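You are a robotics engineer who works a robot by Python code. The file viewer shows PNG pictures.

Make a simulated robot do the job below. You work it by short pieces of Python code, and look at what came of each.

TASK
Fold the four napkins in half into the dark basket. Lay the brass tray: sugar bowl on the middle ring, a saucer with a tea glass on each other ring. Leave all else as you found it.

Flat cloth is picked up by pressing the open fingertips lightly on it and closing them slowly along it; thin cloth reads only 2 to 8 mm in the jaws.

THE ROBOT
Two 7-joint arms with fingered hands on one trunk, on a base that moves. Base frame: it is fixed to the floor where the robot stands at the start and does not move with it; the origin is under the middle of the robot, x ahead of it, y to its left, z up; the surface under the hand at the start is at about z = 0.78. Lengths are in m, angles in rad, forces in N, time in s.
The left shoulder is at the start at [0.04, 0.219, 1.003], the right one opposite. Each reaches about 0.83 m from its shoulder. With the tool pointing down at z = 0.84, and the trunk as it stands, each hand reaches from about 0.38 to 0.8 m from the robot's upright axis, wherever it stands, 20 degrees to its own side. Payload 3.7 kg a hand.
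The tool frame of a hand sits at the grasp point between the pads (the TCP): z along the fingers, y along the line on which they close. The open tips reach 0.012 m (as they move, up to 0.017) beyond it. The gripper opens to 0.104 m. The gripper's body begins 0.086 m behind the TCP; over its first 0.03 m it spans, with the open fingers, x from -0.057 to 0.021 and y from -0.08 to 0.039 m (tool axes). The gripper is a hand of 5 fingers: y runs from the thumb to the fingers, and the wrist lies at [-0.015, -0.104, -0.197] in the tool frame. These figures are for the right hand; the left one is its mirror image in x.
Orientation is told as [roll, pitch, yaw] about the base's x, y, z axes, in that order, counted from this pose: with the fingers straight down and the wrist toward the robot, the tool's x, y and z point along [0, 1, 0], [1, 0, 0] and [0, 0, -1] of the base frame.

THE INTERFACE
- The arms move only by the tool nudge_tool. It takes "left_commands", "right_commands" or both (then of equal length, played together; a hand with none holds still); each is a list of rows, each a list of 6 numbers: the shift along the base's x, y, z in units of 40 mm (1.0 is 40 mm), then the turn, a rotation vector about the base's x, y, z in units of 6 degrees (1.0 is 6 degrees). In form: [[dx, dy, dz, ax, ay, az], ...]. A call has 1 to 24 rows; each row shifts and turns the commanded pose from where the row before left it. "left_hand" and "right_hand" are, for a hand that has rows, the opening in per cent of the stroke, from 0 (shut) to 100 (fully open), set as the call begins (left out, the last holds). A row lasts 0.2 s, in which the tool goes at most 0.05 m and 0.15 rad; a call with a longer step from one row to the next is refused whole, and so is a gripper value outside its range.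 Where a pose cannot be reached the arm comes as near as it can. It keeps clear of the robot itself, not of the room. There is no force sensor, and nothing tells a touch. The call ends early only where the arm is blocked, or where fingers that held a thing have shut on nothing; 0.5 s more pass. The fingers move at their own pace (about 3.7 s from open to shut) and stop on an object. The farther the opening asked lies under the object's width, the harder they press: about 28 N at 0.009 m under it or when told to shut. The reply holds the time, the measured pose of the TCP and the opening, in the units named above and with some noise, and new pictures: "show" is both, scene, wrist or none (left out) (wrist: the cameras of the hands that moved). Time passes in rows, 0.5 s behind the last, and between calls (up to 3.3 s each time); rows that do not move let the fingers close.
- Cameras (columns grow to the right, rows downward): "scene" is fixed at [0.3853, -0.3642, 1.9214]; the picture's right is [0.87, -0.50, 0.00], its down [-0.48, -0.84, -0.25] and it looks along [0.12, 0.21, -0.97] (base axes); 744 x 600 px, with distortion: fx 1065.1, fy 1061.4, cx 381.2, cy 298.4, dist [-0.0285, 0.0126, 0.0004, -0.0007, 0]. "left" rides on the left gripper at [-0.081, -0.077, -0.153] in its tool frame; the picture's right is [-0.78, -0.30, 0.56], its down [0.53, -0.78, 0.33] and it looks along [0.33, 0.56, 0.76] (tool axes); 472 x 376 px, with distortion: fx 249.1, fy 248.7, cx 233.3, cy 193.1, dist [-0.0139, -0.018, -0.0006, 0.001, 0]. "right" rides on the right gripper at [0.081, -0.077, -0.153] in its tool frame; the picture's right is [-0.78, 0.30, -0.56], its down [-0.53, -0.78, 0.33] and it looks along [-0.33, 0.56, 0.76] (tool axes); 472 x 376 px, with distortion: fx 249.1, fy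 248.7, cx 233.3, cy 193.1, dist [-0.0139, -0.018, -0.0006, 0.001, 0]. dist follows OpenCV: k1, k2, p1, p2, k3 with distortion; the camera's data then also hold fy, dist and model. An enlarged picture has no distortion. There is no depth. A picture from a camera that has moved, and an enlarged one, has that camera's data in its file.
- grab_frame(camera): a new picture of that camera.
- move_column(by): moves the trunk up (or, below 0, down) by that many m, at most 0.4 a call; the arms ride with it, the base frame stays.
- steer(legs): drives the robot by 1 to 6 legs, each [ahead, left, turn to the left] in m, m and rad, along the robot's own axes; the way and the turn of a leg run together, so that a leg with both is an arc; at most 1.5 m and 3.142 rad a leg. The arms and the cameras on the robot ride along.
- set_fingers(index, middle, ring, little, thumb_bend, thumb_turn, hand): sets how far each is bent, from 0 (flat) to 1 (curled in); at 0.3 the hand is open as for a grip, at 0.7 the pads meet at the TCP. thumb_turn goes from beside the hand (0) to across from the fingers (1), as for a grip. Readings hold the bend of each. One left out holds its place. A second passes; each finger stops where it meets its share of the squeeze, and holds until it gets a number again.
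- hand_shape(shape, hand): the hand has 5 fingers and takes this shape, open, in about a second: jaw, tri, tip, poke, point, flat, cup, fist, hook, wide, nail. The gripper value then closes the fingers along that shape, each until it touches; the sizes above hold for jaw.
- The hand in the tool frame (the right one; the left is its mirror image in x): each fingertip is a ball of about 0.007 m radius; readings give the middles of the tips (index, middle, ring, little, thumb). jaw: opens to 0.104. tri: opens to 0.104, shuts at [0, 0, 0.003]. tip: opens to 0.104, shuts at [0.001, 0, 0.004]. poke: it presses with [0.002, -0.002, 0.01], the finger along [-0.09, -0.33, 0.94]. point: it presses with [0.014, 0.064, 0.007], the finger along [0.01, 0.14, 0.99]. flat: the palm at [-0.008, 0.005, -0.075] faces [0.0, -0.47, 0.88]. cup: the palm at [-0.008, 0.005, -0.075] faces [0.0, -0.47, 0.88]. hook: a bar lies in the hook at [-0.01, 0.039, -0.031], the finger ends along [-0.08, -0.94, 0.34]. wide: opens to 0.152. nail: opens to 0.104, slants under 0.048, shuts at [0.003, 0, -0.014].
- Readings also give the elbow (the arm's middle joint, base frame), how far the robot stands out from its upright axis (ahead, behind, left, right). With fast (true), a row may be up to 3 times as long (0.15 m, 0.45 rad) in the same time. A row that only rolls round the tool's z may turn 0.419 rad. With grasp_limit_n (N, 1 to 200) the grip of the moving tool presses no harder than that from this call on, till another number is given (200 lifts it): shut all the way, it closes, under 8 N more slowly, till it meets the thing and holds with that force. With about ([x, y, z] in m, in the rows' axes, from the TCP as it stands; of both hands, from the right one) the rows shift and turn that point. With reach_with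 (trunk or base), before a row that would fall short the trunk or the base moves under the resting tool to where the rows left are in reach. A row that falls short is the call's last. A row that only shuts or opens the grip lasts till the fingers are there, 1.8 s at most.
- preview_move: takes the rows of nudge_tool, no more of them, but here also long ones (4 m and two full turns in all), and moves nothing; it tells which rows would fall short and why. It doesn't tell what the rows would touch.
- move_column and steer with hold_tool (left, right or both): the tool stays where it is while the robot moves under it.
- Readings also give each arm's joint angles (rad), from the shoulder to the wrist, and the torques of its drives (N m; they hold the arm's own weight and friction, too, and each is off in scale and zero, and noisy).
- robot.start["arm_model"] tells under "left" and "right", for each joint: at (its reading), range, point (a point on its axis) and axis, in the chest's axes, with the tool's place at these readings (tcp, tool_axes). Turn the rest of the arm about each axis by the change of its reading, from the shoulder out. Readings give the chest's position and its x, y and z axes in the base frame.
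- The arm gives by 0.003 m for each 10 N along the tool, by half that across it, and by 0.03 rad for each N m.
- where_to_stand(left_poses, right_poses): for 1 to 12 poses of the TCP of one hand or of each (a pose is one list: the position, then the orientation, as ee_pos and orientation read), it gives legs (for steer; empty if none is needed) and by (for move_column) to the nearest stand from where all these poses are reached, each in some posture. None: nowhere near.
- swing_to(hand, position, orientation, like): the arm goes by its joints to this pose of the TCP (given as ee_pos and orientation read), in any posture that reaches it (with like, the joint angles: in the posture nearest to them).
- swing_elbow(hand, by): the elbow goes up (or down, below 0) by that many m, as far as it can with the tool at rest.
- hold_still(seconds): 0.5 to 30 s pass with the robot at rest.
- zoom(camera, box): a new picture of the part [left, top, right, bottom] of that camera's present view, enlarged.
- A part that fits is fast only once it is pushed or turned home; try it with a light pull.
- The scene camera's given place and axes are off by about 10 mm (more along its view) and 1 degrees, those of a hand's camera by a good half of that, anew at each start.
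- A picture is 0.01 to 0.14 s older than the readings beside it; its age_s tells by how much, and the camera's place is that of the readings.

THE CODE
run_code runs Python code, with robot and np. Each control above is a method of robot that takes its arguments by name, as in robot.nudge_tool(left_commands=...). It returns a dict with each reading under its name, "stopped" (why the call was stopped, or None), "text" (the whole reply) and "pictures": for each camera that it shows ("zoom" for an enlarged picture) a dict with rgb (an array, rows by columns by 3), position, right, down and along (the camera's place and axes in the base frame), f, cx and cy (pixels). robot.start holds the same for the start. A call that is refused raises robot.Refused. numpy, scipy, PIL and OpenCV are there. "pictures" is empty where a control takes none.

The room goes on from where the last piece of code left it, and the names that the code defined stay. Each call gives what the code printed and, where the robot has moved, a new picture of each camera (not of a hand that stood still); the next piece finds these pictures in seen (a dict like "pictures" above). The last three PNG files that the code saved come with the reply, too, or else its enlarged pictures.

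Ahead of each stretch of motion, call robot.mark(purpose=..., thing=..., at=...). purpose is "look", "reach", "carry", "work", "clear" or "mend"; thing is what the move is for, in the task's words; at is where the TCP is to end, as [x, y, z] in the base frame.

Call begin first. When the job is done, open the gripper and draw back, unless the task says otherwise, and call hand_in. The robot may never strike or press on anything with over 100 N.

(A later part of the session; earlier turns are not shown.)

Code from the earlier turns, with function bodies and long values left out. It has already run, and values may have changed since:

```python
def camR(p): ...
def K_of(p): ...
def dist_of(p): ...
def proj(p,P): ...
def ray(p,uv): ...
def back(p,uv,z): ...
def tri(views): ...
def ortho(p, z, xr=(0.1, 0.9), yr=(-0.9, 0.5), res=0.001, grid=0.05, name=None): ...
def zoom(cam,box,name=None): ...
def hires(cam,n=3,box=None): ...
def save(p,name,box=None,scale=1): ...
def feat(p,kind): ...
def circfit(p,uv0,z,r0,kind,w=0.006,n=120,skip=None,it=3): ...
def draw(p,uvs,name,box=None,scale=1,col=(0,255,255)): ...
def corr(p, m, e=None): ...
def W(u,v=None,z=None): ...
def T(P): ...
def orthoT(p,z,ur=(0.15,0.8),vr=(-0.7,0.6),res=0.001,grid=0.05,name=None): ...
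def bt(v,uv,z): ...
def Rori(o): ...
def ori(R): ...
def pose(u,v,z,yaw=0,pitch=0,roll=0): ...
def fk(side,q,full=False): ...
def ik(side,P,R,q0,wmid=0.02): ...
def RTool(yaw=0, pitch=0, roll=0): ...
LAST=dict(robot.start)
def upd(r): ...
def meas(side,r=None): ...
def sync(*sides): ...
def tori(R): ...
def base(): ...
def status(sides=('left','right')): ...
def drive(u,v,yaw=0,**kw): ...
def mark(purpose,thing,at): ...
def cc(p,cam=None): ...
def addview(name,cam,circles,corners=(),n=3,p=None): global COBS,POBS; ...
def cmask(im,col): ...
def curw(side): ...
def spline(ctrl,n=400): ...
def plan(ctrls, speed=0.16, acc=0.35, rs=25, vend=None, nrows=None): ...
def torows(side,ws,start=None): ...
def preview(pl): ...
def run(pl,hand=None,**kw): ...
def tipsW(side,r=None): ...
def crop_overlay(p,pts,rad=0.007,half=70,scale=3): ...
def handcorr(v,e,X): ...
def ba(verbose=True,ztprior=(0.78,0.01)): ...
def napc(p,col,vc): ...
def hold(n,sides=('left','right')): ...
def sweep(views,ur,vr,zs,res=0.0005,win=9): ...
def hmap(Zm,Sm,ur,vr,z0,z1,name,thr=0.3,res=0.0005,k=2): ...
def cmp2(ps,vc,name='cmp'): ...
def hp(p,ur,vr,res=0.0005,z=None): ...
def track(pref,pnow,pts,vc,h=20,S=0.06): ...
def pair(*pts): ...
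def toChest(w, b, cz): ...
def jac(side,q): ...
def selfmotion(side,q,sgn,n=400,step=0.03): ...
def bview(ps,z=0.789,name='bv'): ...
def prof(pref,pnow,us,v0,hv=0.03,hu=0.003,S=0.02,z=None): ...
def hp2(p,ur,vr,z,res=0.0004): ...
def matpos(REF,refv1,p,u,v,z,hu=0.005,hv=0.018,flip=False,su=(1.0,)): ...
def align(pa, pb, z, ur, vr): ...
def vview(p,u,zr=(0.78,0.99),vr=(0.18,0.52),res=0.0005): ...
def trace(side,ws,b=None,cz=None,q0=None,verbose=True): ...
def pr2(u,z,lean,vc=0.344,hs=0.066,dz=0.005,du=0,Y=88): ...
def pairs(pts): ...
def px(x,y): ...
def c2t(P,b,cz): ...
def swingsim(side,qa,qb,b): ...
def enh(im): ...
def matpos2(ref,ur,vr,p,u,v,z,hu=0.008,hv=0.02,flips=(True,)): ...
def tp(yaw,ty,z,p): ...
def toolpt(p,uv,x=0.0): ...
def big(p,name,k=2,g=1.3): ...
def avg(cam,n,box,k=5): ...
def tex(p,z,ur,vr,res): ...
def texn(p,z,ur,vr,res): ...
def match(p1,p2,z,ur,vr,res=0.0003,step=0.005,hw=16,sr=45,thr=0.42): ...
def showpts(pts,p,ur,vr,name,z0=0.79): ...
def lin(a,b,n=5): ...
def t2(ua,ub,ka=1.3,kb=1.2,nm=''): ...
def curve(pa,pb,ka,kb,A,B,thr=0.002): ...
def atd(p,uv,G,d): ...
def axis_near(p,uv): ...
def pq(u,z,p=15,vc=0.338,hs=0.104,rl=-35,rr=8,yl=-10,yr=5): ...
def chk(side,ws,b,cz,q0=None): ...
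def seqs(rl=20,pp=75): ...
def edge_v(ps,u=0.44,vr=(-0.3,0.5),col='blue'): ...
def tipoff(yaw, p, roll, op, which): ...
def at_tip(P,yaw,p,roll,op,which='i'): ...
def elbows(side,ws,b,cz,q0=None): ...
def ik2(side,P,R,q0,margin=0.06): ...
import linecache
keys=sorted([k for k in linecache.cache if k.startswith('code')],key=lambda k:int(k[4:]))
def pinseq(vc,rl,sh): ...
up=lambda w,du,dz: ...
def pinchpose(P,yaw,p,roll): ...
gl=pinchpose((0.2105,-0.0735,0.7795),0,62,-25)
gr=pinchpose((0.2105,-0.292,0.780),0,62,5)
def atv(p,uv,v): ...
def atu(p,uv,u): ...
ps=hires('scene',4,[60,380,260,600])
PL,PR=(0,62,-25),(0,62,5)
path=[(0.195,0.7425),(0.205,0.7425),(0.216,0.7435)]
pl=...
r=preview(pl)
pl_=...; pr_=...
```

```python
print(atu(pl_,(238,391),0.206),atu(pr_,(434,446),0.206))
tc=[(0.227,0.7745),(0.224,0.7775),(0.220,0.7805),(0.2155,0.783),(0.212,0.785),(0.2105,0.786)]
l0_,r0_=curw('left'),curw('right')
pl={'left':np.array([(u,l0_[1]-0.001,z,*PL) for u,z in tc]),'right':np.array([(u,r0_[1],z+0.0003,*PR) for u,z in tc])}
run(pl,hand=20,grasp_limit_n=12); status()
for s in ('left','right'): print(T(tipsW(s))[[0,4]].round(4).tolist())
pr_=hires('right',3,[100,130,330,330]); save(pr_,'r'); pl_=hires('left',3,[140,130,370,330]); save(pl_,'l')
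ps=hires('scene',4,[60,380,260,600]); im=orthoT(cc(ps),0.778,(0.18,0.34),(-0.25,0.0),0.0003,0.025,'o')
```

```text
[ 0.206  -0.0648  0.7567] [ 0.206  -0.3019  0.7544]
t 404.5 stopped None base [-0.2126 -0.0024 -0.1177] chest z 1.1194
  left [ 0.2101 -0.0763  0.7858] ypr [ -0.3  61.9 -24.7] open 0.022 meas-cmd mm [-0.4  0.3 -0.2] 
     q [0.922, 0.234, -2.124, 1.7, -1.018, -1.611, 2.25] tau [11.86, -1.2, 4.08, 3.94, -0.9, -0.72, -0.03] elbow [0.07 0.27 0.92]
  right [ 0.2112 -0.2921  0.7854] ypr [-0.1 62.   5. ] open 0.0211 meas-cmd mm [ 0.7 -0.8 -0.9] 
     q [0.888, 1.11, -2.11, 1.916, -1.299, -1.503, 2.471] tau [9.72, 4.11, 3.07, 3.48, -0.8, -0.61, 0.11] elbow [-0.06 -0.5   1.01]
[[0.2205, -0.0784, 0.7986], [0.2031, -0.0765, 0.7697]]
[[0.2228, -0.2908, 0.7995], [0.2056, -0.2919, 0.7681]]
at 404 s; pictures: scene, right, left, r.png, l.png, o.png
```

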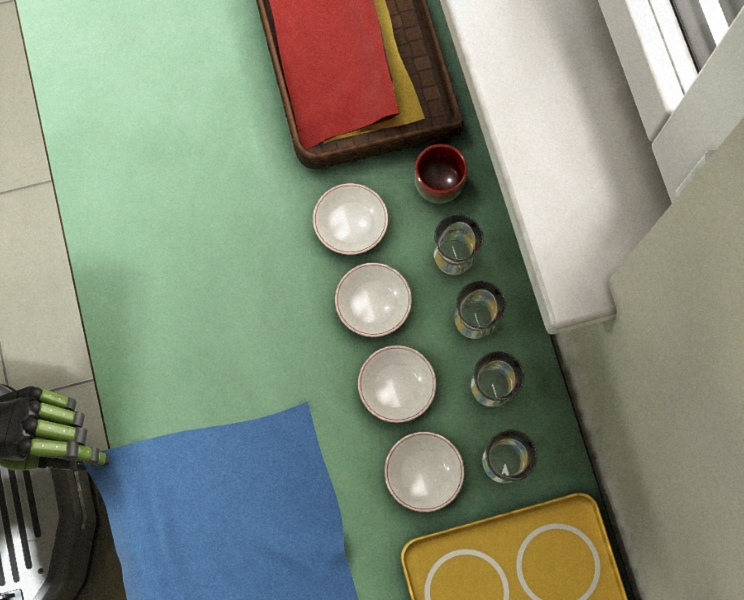

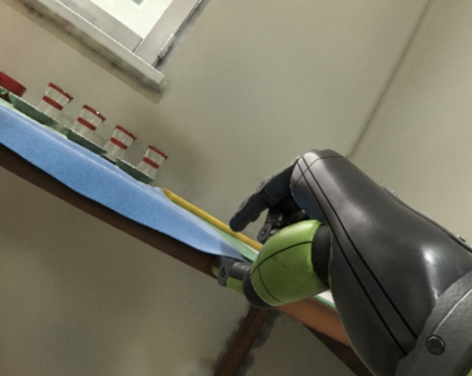

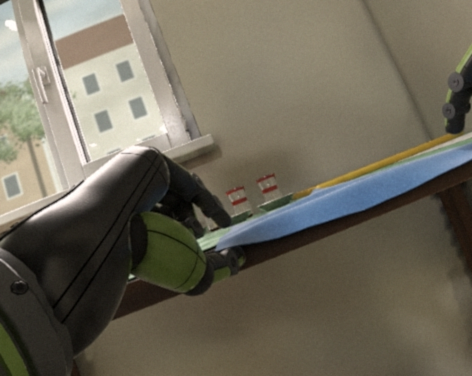

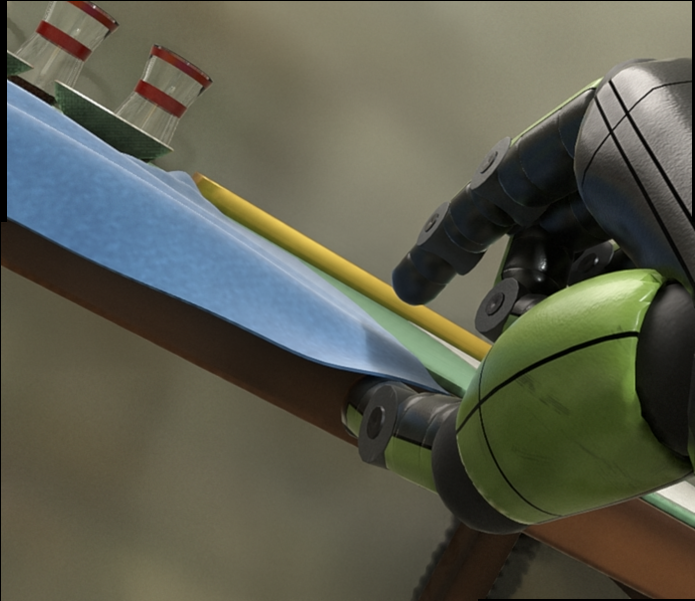

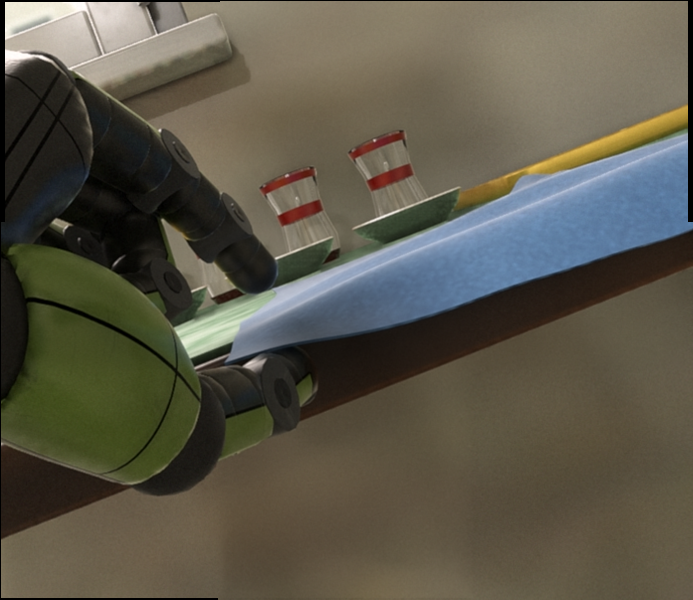

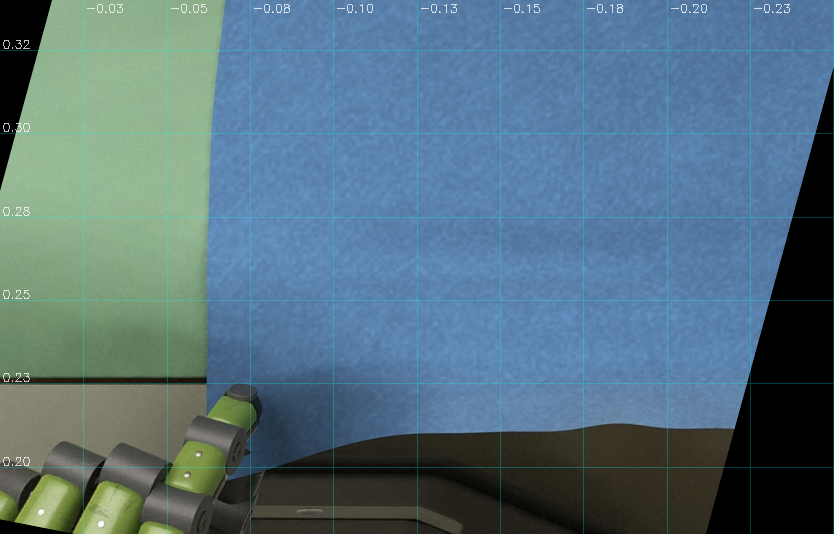

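```python
pl=plan({s:[up(curw(s),-0.0015,-0.004)] for s in('left','right')},nrows=3)
pl={s:np.vstack([w,np.tile(w[-1],(3,1))]) for s,w in pl.items()}
run(pl,hand=0,grasp_limit_n=12); status()
for s in ('left','right'): print(T(tipsW(s))[[0,4]].round(4).tolist())
pr_=hires('right',3,[100,130,330,330]); save(pr_,'r'); pl_=hires('left',3,[140,130,370,330]); save(pl_,'l')
```

```text
t 406.8 stopped None base [-0.2126 -0.0024 -0.1177] chest z 1.1194
  left [ 0.2089 -0.0756  0.782 ] ypr [ -0.3  62.  -24.7] open 0.0 meas-cmd mm [-0.1  1.   0. ] 
     q [0.913, 0.232, -2.126, 1.688, -1.026, -1.613, 2.257] tau [10.42, -2.32, 3.01, 3.3, -0.65, -0.43, 0.0] elbow [0.07 0.27 0.92]
  right [ 0.2094 -0.2914  0.7817] ypr [-0.1 62.   5. ] open 0.0 meas-cmd mm [ 0.4 -0.1 -0.6] 
     q [0.876, 1.101, -2.11, 1.906, -1.302, -1.511, 2.475] tau [9.73, 4.22, 2.44, 3.61, -0.59, -0.45, 0.06] elbow [-0.06 -0.5   1.01]
[[0.2156, -0.0775, 0.7856], [0.2087, -0.0772, 0.7744]]
[[0.2175, -0.2895, 0.7852], [0.21, -0.2913, 0.774]]
at 407 s; pictures: scene, right, left, r.png, l.png
```

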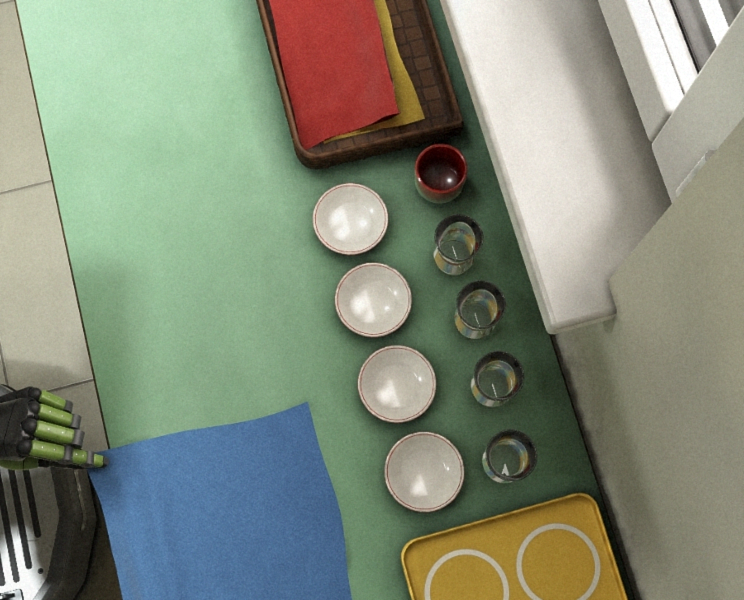

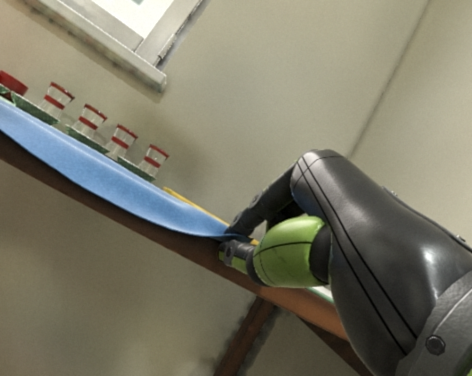

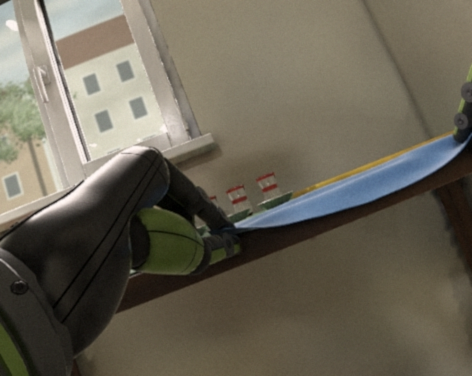

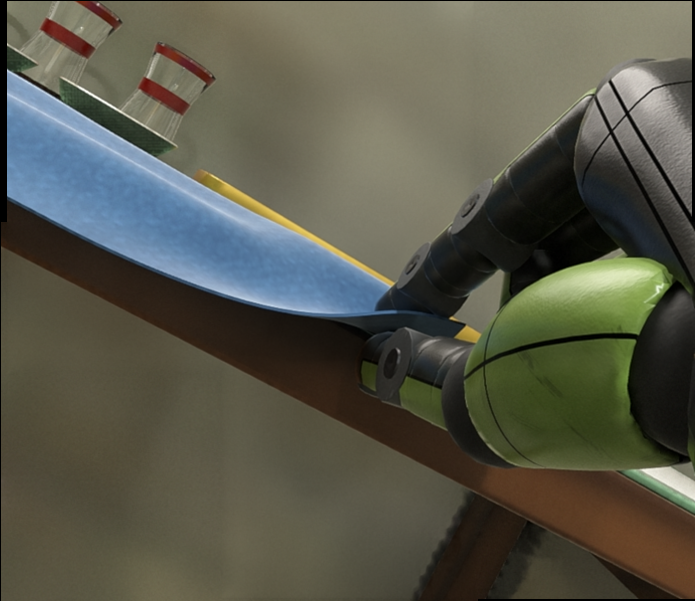

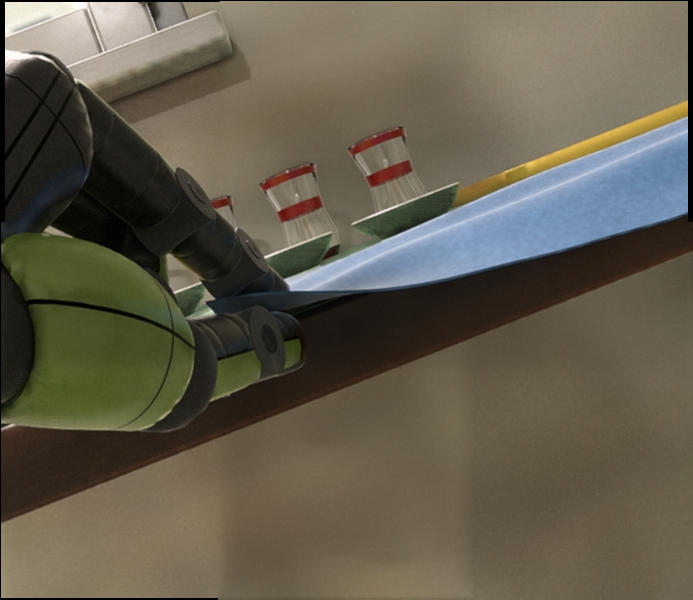

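```python
def pb(u,z,p,vc,hs=0.11,rl=-25,rr=5): return (u,vc+hs+0.002,z,0,p,rl),(u,vc-hs,z,0,p,rr)
mark('carry','blue napkin',(0.45,0.228,1.065))
vc=-0.1845
pl=plan(pairs([pb(0.212,0.83,56,vc,0.1075),pb(0.26,0.95,36,vc+0.005,0.108),pb(0.335,1.07,18,vc+0.03,0.1085),pb(0.36,1.068,15,-0.004,0.1085)]),speed=0.13,acc=0.2,vend=(0.06,0.03))
for s in pl: o_=elbows(s,pl[s][::2],base(),1.12); print(s,o_[1][:,1].min().round(3),round(o_[2],4),min(o_[3]))
r=preview(pl)
if 'every row' in r['text']:
    run(pl); status(); print(LAST['stands out'])
    pr_=hires('right',2); save(pr_,'r'); pl_=hires('left',2); save(pl_,'l')
```

```text
left 0.269 0.0 0.37
right -0.534 0.0 0.15
preview rows 21 : every row is in reach
left fingertips at the last pose, as now bent (base frame): [[0.381, 0.008, 1.065], [0.369, 0.048, 1.112], [0.369, 0.066, 1.112], [0.372, 0.078, 1.112], [0.369, 0.013, 1.062]]
right fingertips at the last pose, as now bent (base frame): [[0.329, -0.2, 1.065], [0.299, -0.208, 1.121], [0.292, -0.222, 1.126], [0.287, -0.234, 1.129], [0.315, -0.198, 1.062]]
t 412.2 stopped None base [-0.2126 -0.0024 -0.1177] chest z 1.1189
  left [0.3601 0.1068 1.0678] ypr [ -0.2  15.4 -25.1] open 0.0 meas-cmd mm [ 0.1  0.3 -0.2] 
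     q [1.63, 0.857, -1.356, 1.874, 1.063, -1.0, 1.248] tau [14.31, -0.94, 6.16, -0.14, -0.46, 0.64, 0.04] elbow [0.05 0.44 1.14]
  right [ 0.36   -0.113   1.0679] ypr [-0.1 15.   5.2] open 0.0 meas-cmd mm [ 0.  -0.5 -0.1] 
     q [1.913, 0.663, -1.646, 1.831, 1.033, -1.223, 1.311] tau [20.27, -1.62, 6.77, -1.57, -0.79, 0.41, 0.06] elbow [ 0.07 -0.41  1.21]
[0.6, 0.37, 0.52, 0.46]
at 413 s; pictures: scene, right, left, r.png, l.png
```

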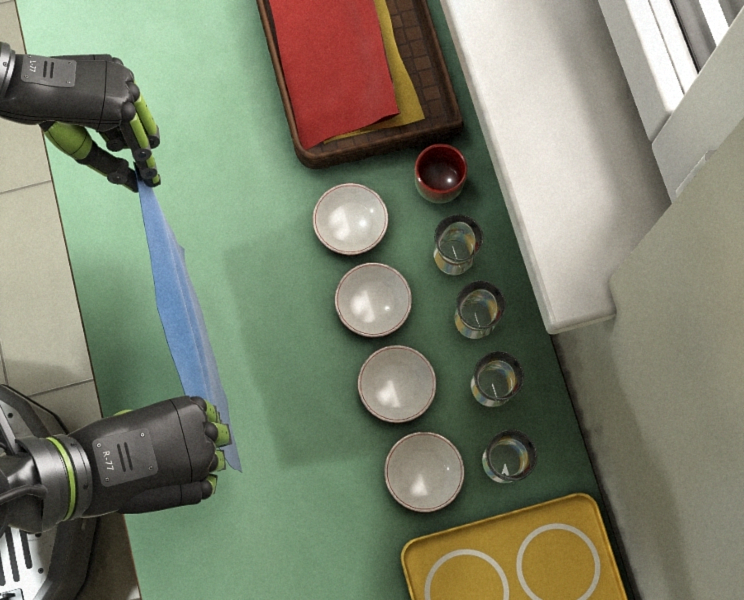

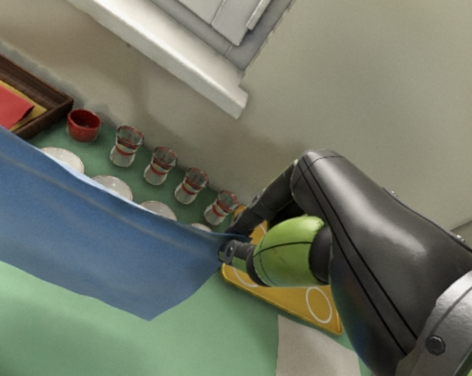

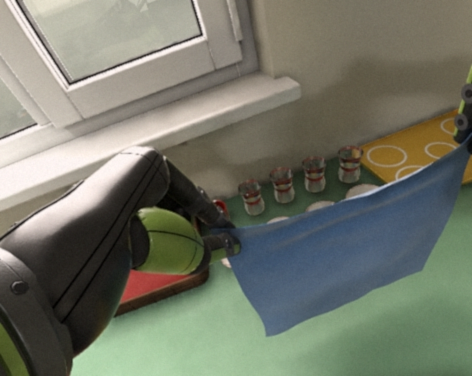

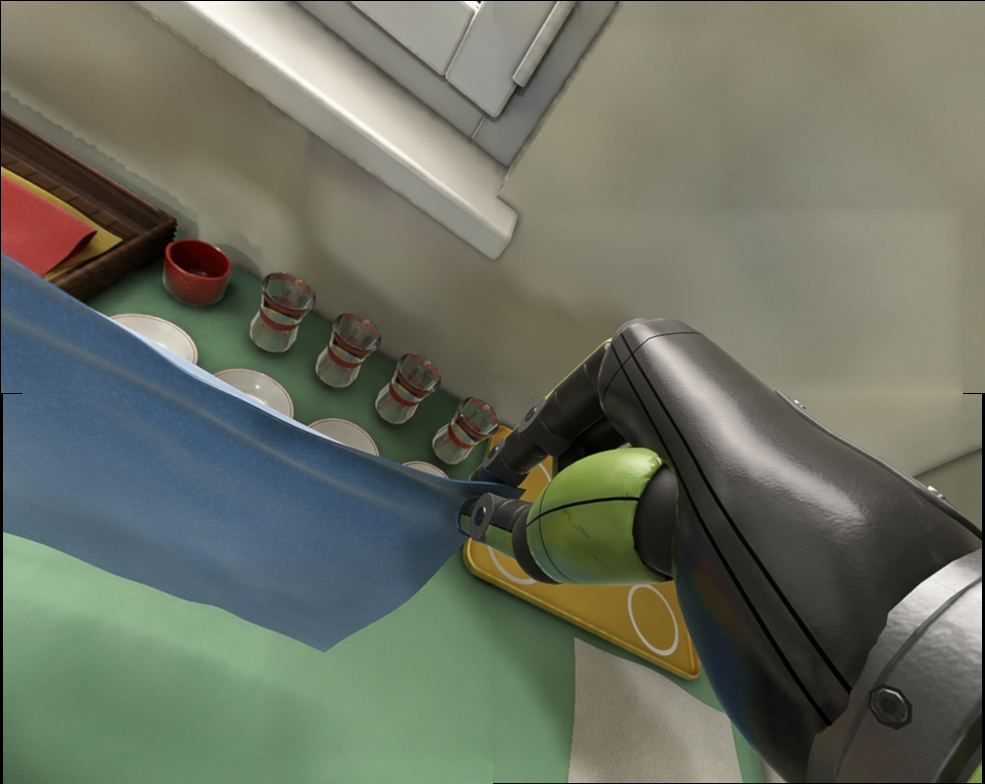

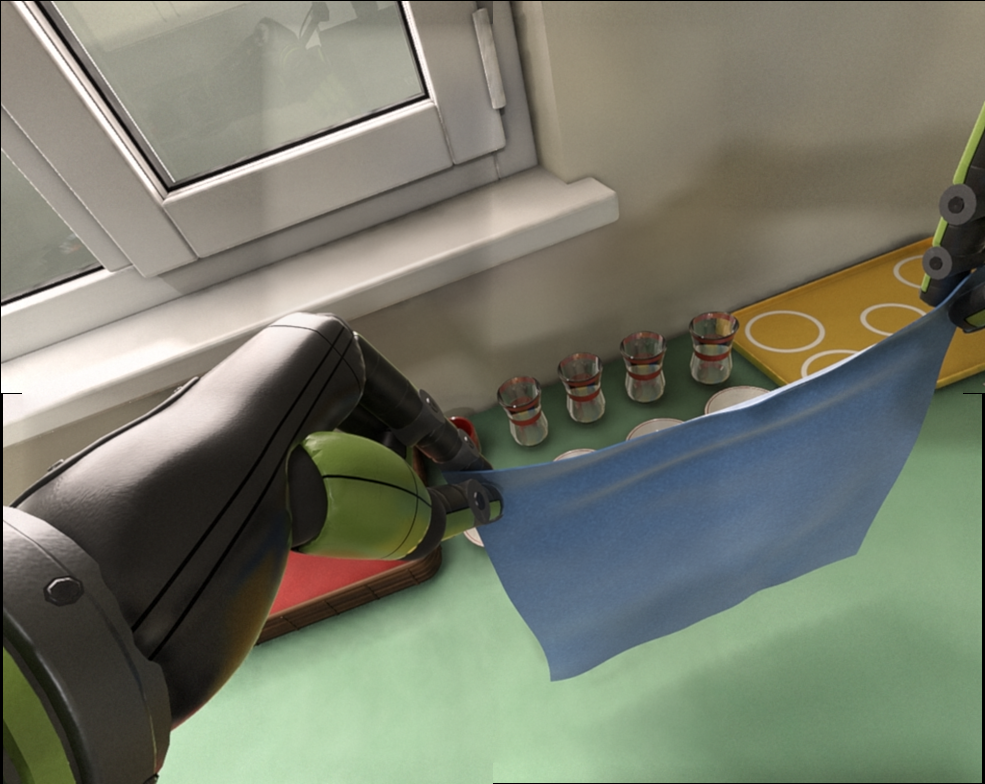

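```python
r=drive(-0.12,0.345,0); print(r['stopped']); status()
pr_=hires('right',2); pl_=hires('left',2); ps=hires('scene',2); pr_=hires('right',2); save(pr_,'r'); pl_=hires('left',2); save(pl_,'l')
```

```text
leg [0.0923 0.3475 0.0021]
None
t 415.4 stopped None base [-0.1177  0.3426 -0.3469] chest z 1.1186
  left [0.4544 0.4527 1.0673] ypr [ -0.1  14.8 -25.1] open 0.0 meas-cmd mm [0. 0. 0.] 
     q [1.635, 0.855, -1.356, 1.869, 1.073, -1.007, 1.243] tau [14.56, -0.27, 6.3, -0.06, -0.44, 0.72, 0.0] elbow [0.14 0.78 1.14]
  right [0.455  0.2329 1.0674] ypr [ 0.1 14.9  5. ] open 0.0 meas-cmd mm [0. 0. 0.] 
     q [1.934, 0.66, -1.67, 1.827, 1.045, -1.211, 1.316] tau [19.3, -0.98, 6.75, -1.4, -0.89, 0.34, 0.09] elbow [ 0.17 -0.06  1.21]
at 417 s; pictures: scene, right, left, r.png, l.png
```

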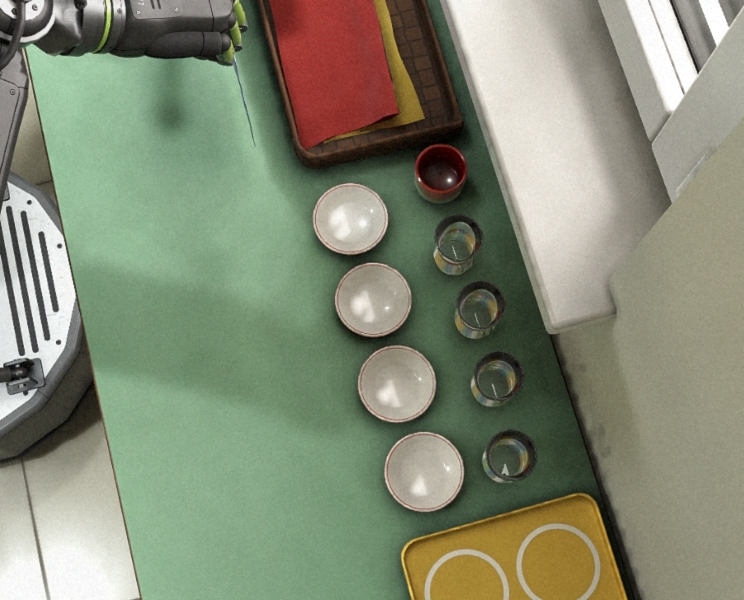

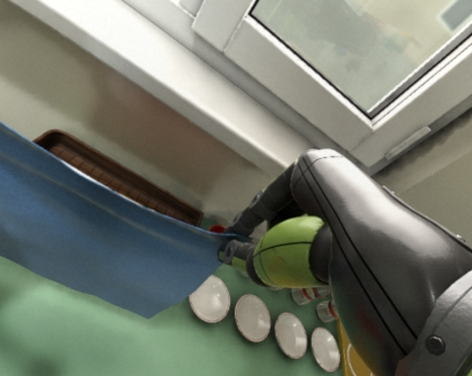

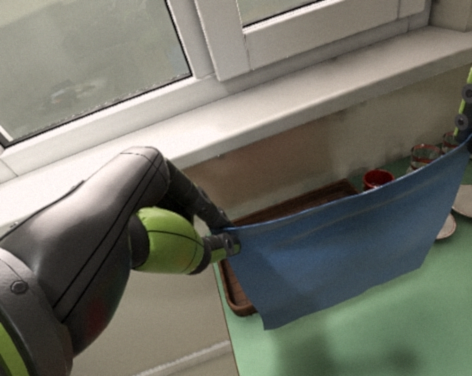

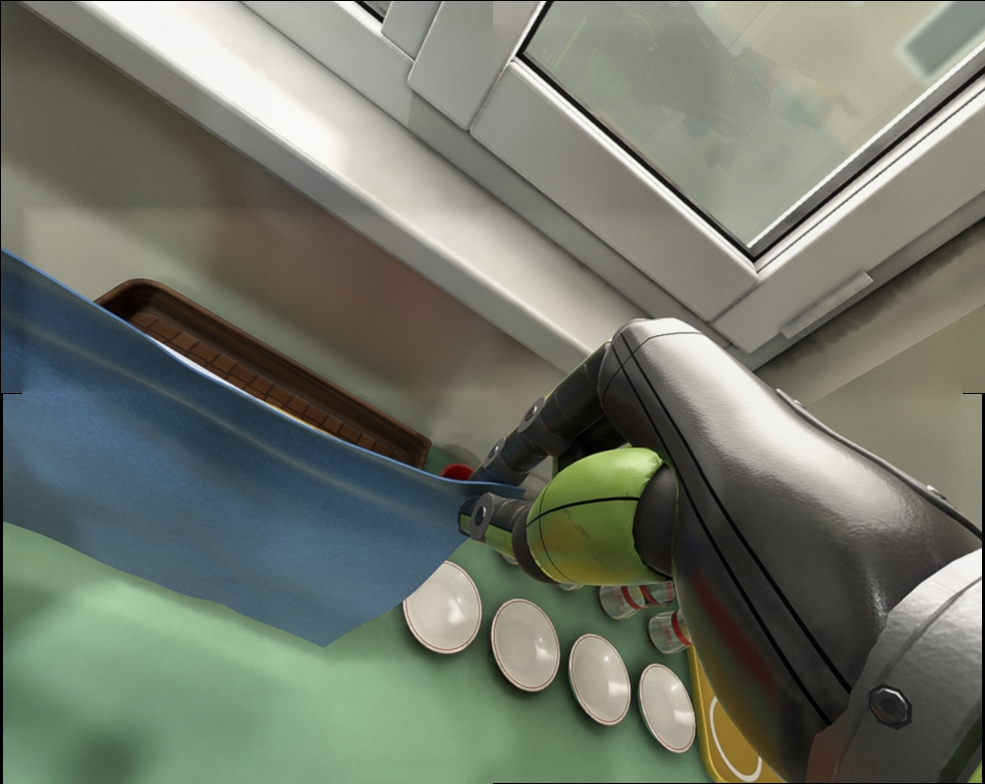

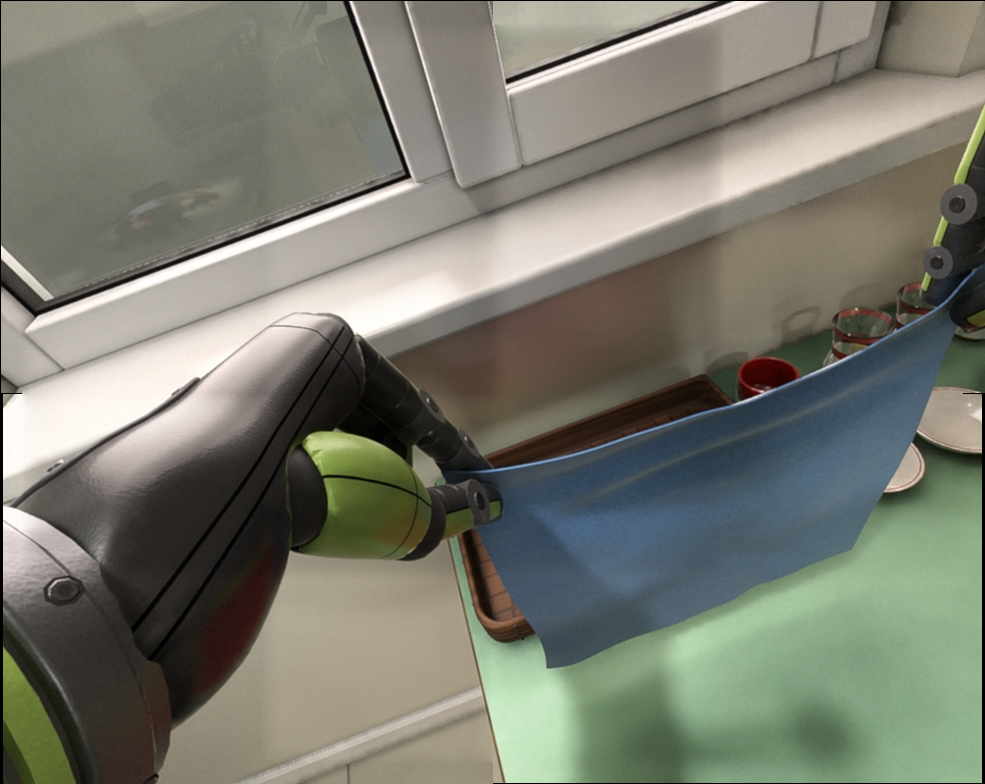

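```python
X,res=tri([(cc(pr_),(326,647)),(cc(pl_),(853,549))]); print('RB',T(X),res)
for u in (0.45,0.457,0.465): print('LB',atu(pl_,(547,668),u))
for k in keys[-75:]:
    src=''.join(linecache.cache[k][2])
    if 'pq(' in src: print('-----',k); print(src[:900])
```

```text
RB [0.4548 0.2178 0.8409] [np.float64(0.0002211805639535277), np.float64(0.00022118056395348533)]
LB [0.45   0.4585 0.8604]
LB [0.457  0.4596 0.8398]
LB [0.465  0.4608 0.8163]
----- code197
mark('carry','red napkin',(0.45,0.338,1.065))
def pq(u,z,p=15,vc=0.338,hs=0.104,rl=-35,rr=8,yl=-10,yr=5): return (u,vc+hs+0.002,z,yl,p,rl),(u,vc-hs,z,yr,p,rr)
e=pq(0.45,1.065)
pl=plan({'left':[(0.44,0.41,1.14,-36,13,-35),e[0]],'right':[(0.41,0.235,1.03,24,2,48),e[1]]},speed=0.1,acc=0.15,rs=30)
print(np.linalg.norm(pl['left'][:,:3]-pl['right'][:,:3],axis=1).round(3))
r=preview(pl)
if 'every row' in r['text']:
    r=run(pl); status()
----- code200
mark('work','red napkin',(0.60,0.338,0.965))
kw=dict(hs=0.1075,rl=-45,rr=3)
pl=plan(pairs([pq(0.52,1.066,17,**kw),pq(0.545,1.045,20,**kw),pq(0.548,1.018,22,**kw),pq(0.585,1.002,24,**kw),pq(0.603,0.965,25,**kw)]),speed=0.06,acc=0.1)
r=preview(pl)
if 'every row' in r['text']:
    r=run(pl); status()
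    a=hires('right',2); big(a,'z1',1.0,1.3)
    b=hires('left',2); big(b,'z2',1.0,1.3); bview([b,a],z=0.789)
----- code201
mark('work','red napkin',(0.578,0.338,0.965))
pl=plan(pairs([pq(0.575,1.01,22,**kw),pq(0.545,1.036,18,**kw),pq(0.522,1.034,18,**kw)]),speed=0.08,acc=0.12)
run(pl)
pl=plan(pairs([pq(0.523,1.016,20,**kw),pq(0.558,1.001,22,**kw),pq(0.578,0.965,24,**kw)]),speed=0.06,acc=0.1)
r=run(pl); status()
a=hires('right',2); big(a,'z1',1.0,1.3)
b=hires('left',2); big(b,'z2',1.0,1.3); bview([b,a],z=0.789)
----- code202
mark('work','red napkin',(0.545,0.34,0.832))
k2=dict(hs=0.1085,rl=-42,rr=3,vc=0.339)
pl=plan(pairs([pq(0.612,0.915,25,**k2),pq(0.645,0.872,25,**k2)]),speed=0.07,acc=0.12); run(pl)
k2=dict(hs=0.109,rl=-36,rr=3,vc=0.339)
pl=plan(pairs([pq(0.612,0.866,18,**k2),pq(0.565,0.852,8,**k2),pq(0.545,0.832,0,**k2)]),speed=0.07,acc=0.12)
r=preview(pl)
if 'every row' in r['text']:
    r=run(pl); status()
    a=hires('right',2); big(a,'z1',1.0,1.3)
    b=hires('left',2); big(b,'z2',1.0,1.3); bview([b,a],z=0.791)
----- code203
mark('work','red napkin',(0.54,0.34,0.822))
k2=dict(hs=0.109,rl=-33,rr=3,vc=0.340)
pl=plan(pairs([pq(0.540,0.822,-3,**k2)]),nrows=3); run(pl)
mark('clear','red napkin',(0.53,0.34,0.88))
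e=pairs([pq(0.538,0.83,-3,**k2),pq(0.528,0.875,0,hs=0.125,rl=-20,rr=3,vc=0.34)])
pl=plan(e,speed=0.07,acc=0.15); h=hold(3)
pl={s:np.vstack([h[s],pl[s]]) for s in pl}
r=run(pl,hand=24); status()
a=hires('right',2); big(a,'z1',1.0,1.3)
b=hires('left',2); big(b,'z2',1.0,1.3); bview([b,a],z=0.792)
at 417 s; pictures: none, as the robot has not moved
```

```python
mark('work','blue napkin',(0.582,0.235,0.962))
VC=0.345; HS=0.1095
pa=plan(pairs([pb(0.505,1.066,16,VC,HS),pb(0.526,1.058,18,VC,HS),pb(0.526,1.030,18,VC,HS)]),speed=0.06,acc=0.1)
r=preview(pa)
if 'every row' in r['text']:
    r=run(pa)
    if not r['stopped']:
        pl=plan(pairs([pb(0.527,1.0125,20,VC,HS),pb(0.562,0.9975,22,VC,HS),pb(0.582,0.9615,24,VC,HS)]),speed=0.06,acc=0.1)
        r=run(pl); status()
    pr_=hires('right',2); save(pr_,'r'); pl_=hires('left',2); save(pl_,'l'); bview([pl_,pr_],z=0.7915)
```

```text
preview rows 11 : every row is in reach
left fingertips at the last pose, as now bent (base frame): [[0.63, 0.304, 1.028], [0.615, 0.345, 1.076], [0.618, 0.363, 1.076], [0.62, 0.375, 1.074], [0.618, 0.309, 1.025]]
right fingertips at the last pose, as now bent (base frame): [[0.576, 0.095, 1.028], [0.545, 0.086, 1.085], [0.538, 0.071, 1.089], [0.532, 0.06, 1.093], [0.563, 0.097, 1.024]]
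t 422.1 stopped None base [-0.1177  0.3427 -0.3469] chest z 1.1192
  left [0.5823 0.4556 0.9615] ypr [  0.1  24.  -25.1] open 0.0 meas-cmd mm [ 0.3 -0.9  0. ] 
     q [1.382, 0.653, -1.398, 1.396, 0.789, -0.571, 1.134] tau [17.76, 0.84, 6.55, 0.84, -0.46, 0.5, 0.02] elbow [0.18 0.73 1.07]
  right [0.5825 0.2352 0.9614] ypr [-0.1 24.1  5.3] open 0.0 meas-cmd mm [ 0.5 -0.3 -0.1] 
     q [1.641, 0.489, -1.751, 1.407, 0.635, -0.852, 1.391] tau [23.34, 0.59, 6.42, -0.66, -0.95, 0.14, 0.03] elbow [ 0.21 -0.01  1.14]
at 422 s; pictures: scene, right, left, r.png, l.png, bv.png
```

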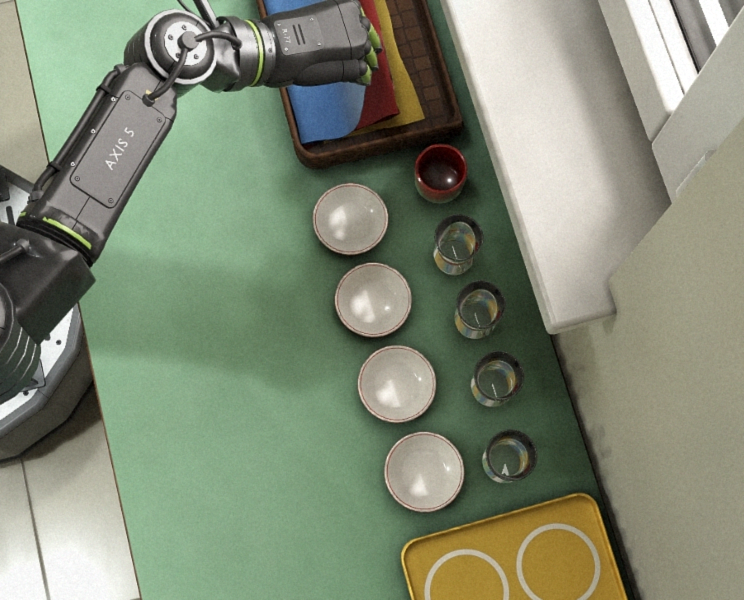

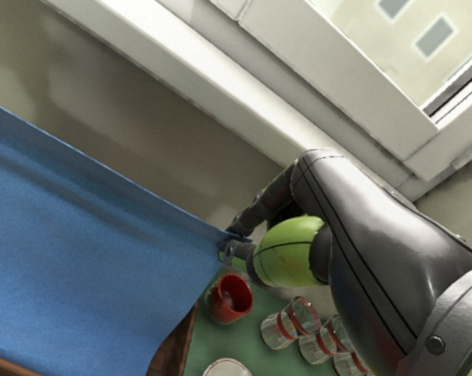

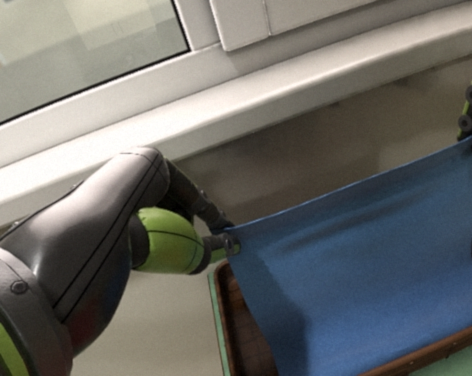

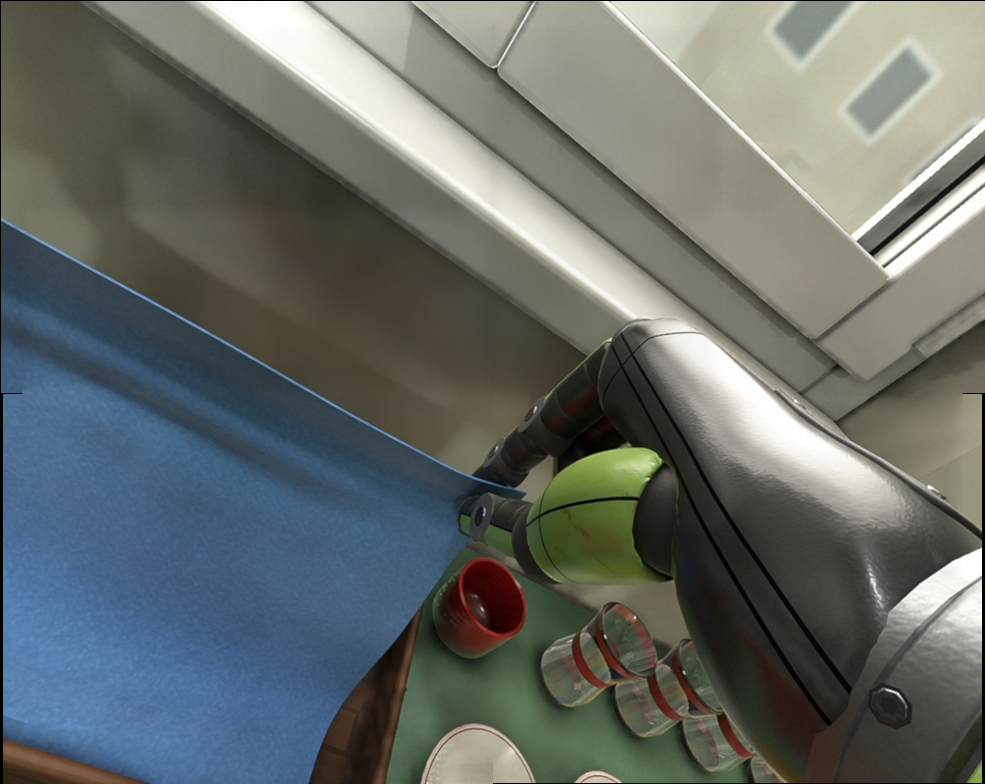

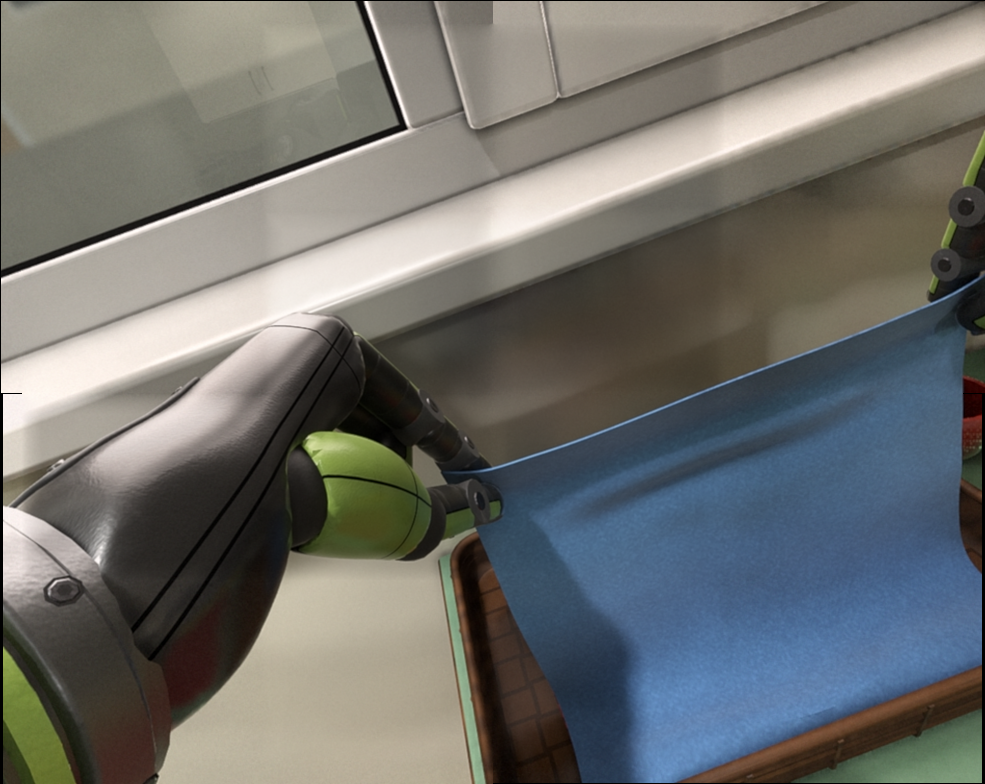

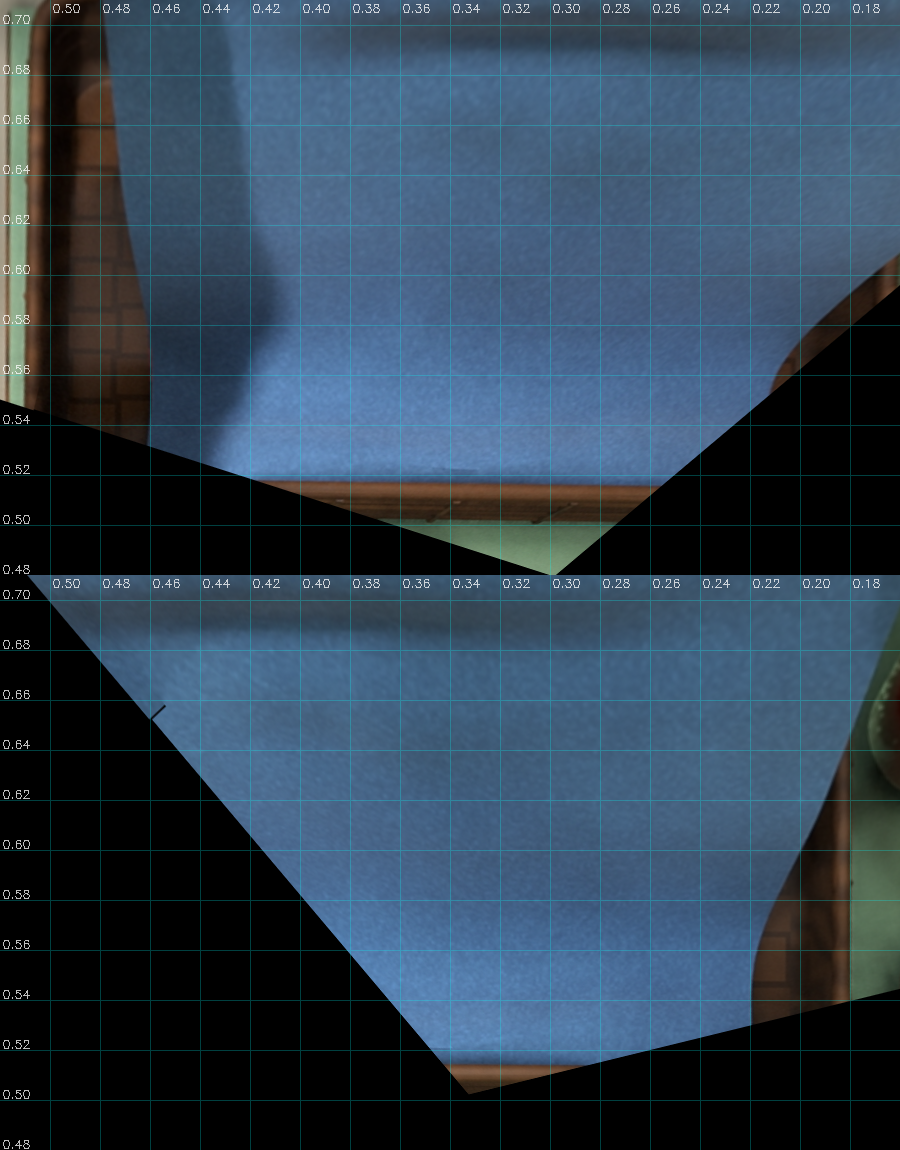

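```python
ps=hires('scene',5,[240,0,420,180]); big(ps,'z',1.0,1.3)
im=orthoT(cc(ps),0.792,(0.48,0.66),(0.16,0.46),0.0003,0.02,'o')
```

```text
at 422 s; pictures: z.png, o.png
```

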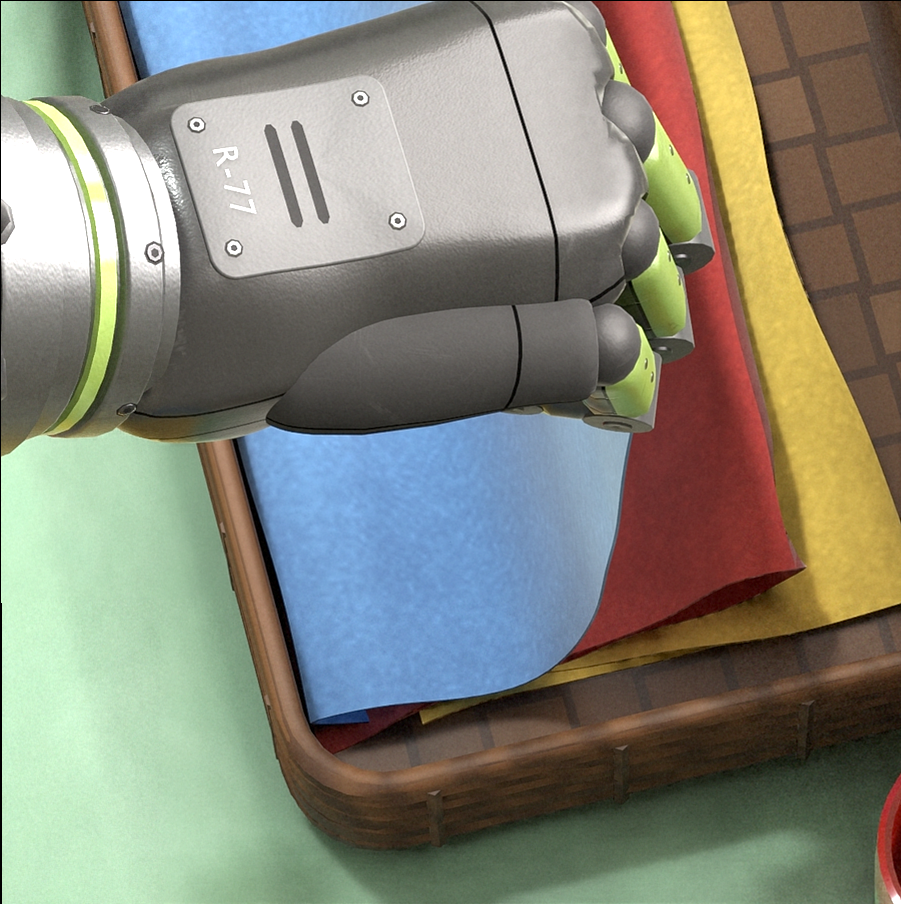

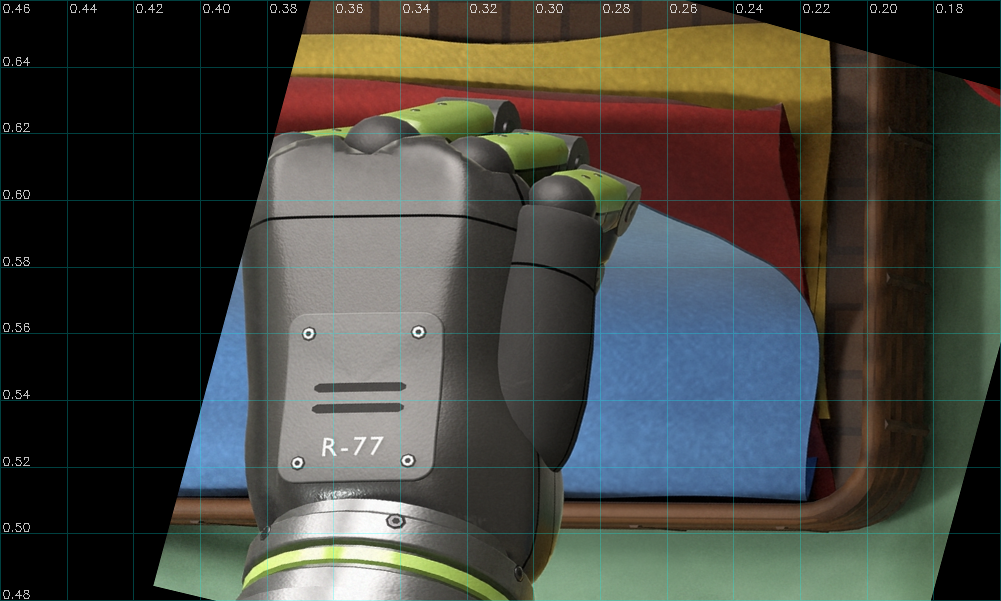

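```python
mark('mend','blue napkin',(0.522,0.235,1.04))
pl=plan(pairs([pb(0.565,1.0,22,VC,HS),pb(0.535,1.028,19,VC,HS),pb(0.522,1.040,18,VC,HS)]),speed=0.07,acc=0.12)
r=run(pl); status()
ps=hires('scene',5,[240,0,420,180]); ps=hires('scene',5,[240,0,420,180]); big(ps,'z',1.0,1.3)
pr_=hires('right',2); save(pr_,'r'); pl_=hires('left',2); save(pl_,'l')
```

```text
t 424.6 stopped None base [-0.1177  0.3426 -0.3469] chest z 1.119
  left [0.5225 0.4555 1.04  ] ypr [  0.1  17.9 -24.9] open 0.0 meas-cmd mm [ 0.5 -1.   0. ] 
     q [1.562, 0.756, -1.382, 1.628, 1.016, -0.843, 1.129] tau [16.63, -0.1, 6.42, 0.3, -0.43, 0.57, 0.01] elbow [0.17 0.76 1.12]
  right [0.5222 0.2347 1.0402] ypr [-0.1 18.1  4.9] open 0.0 meas-cmd mm [ 0.2 -0.8  0.2] 
     q [1.831, 0.571, -1.698, 1.606, 0.929, -1.065, 1.267] tau [22.43, -0.14, 6.81, -1.88, -0.83, 0.39, -0.01] elbow [ 0.19 -0.04  1.19]
at 426 s; pictures: scene, right, left, z.png, r.png, l.png
```

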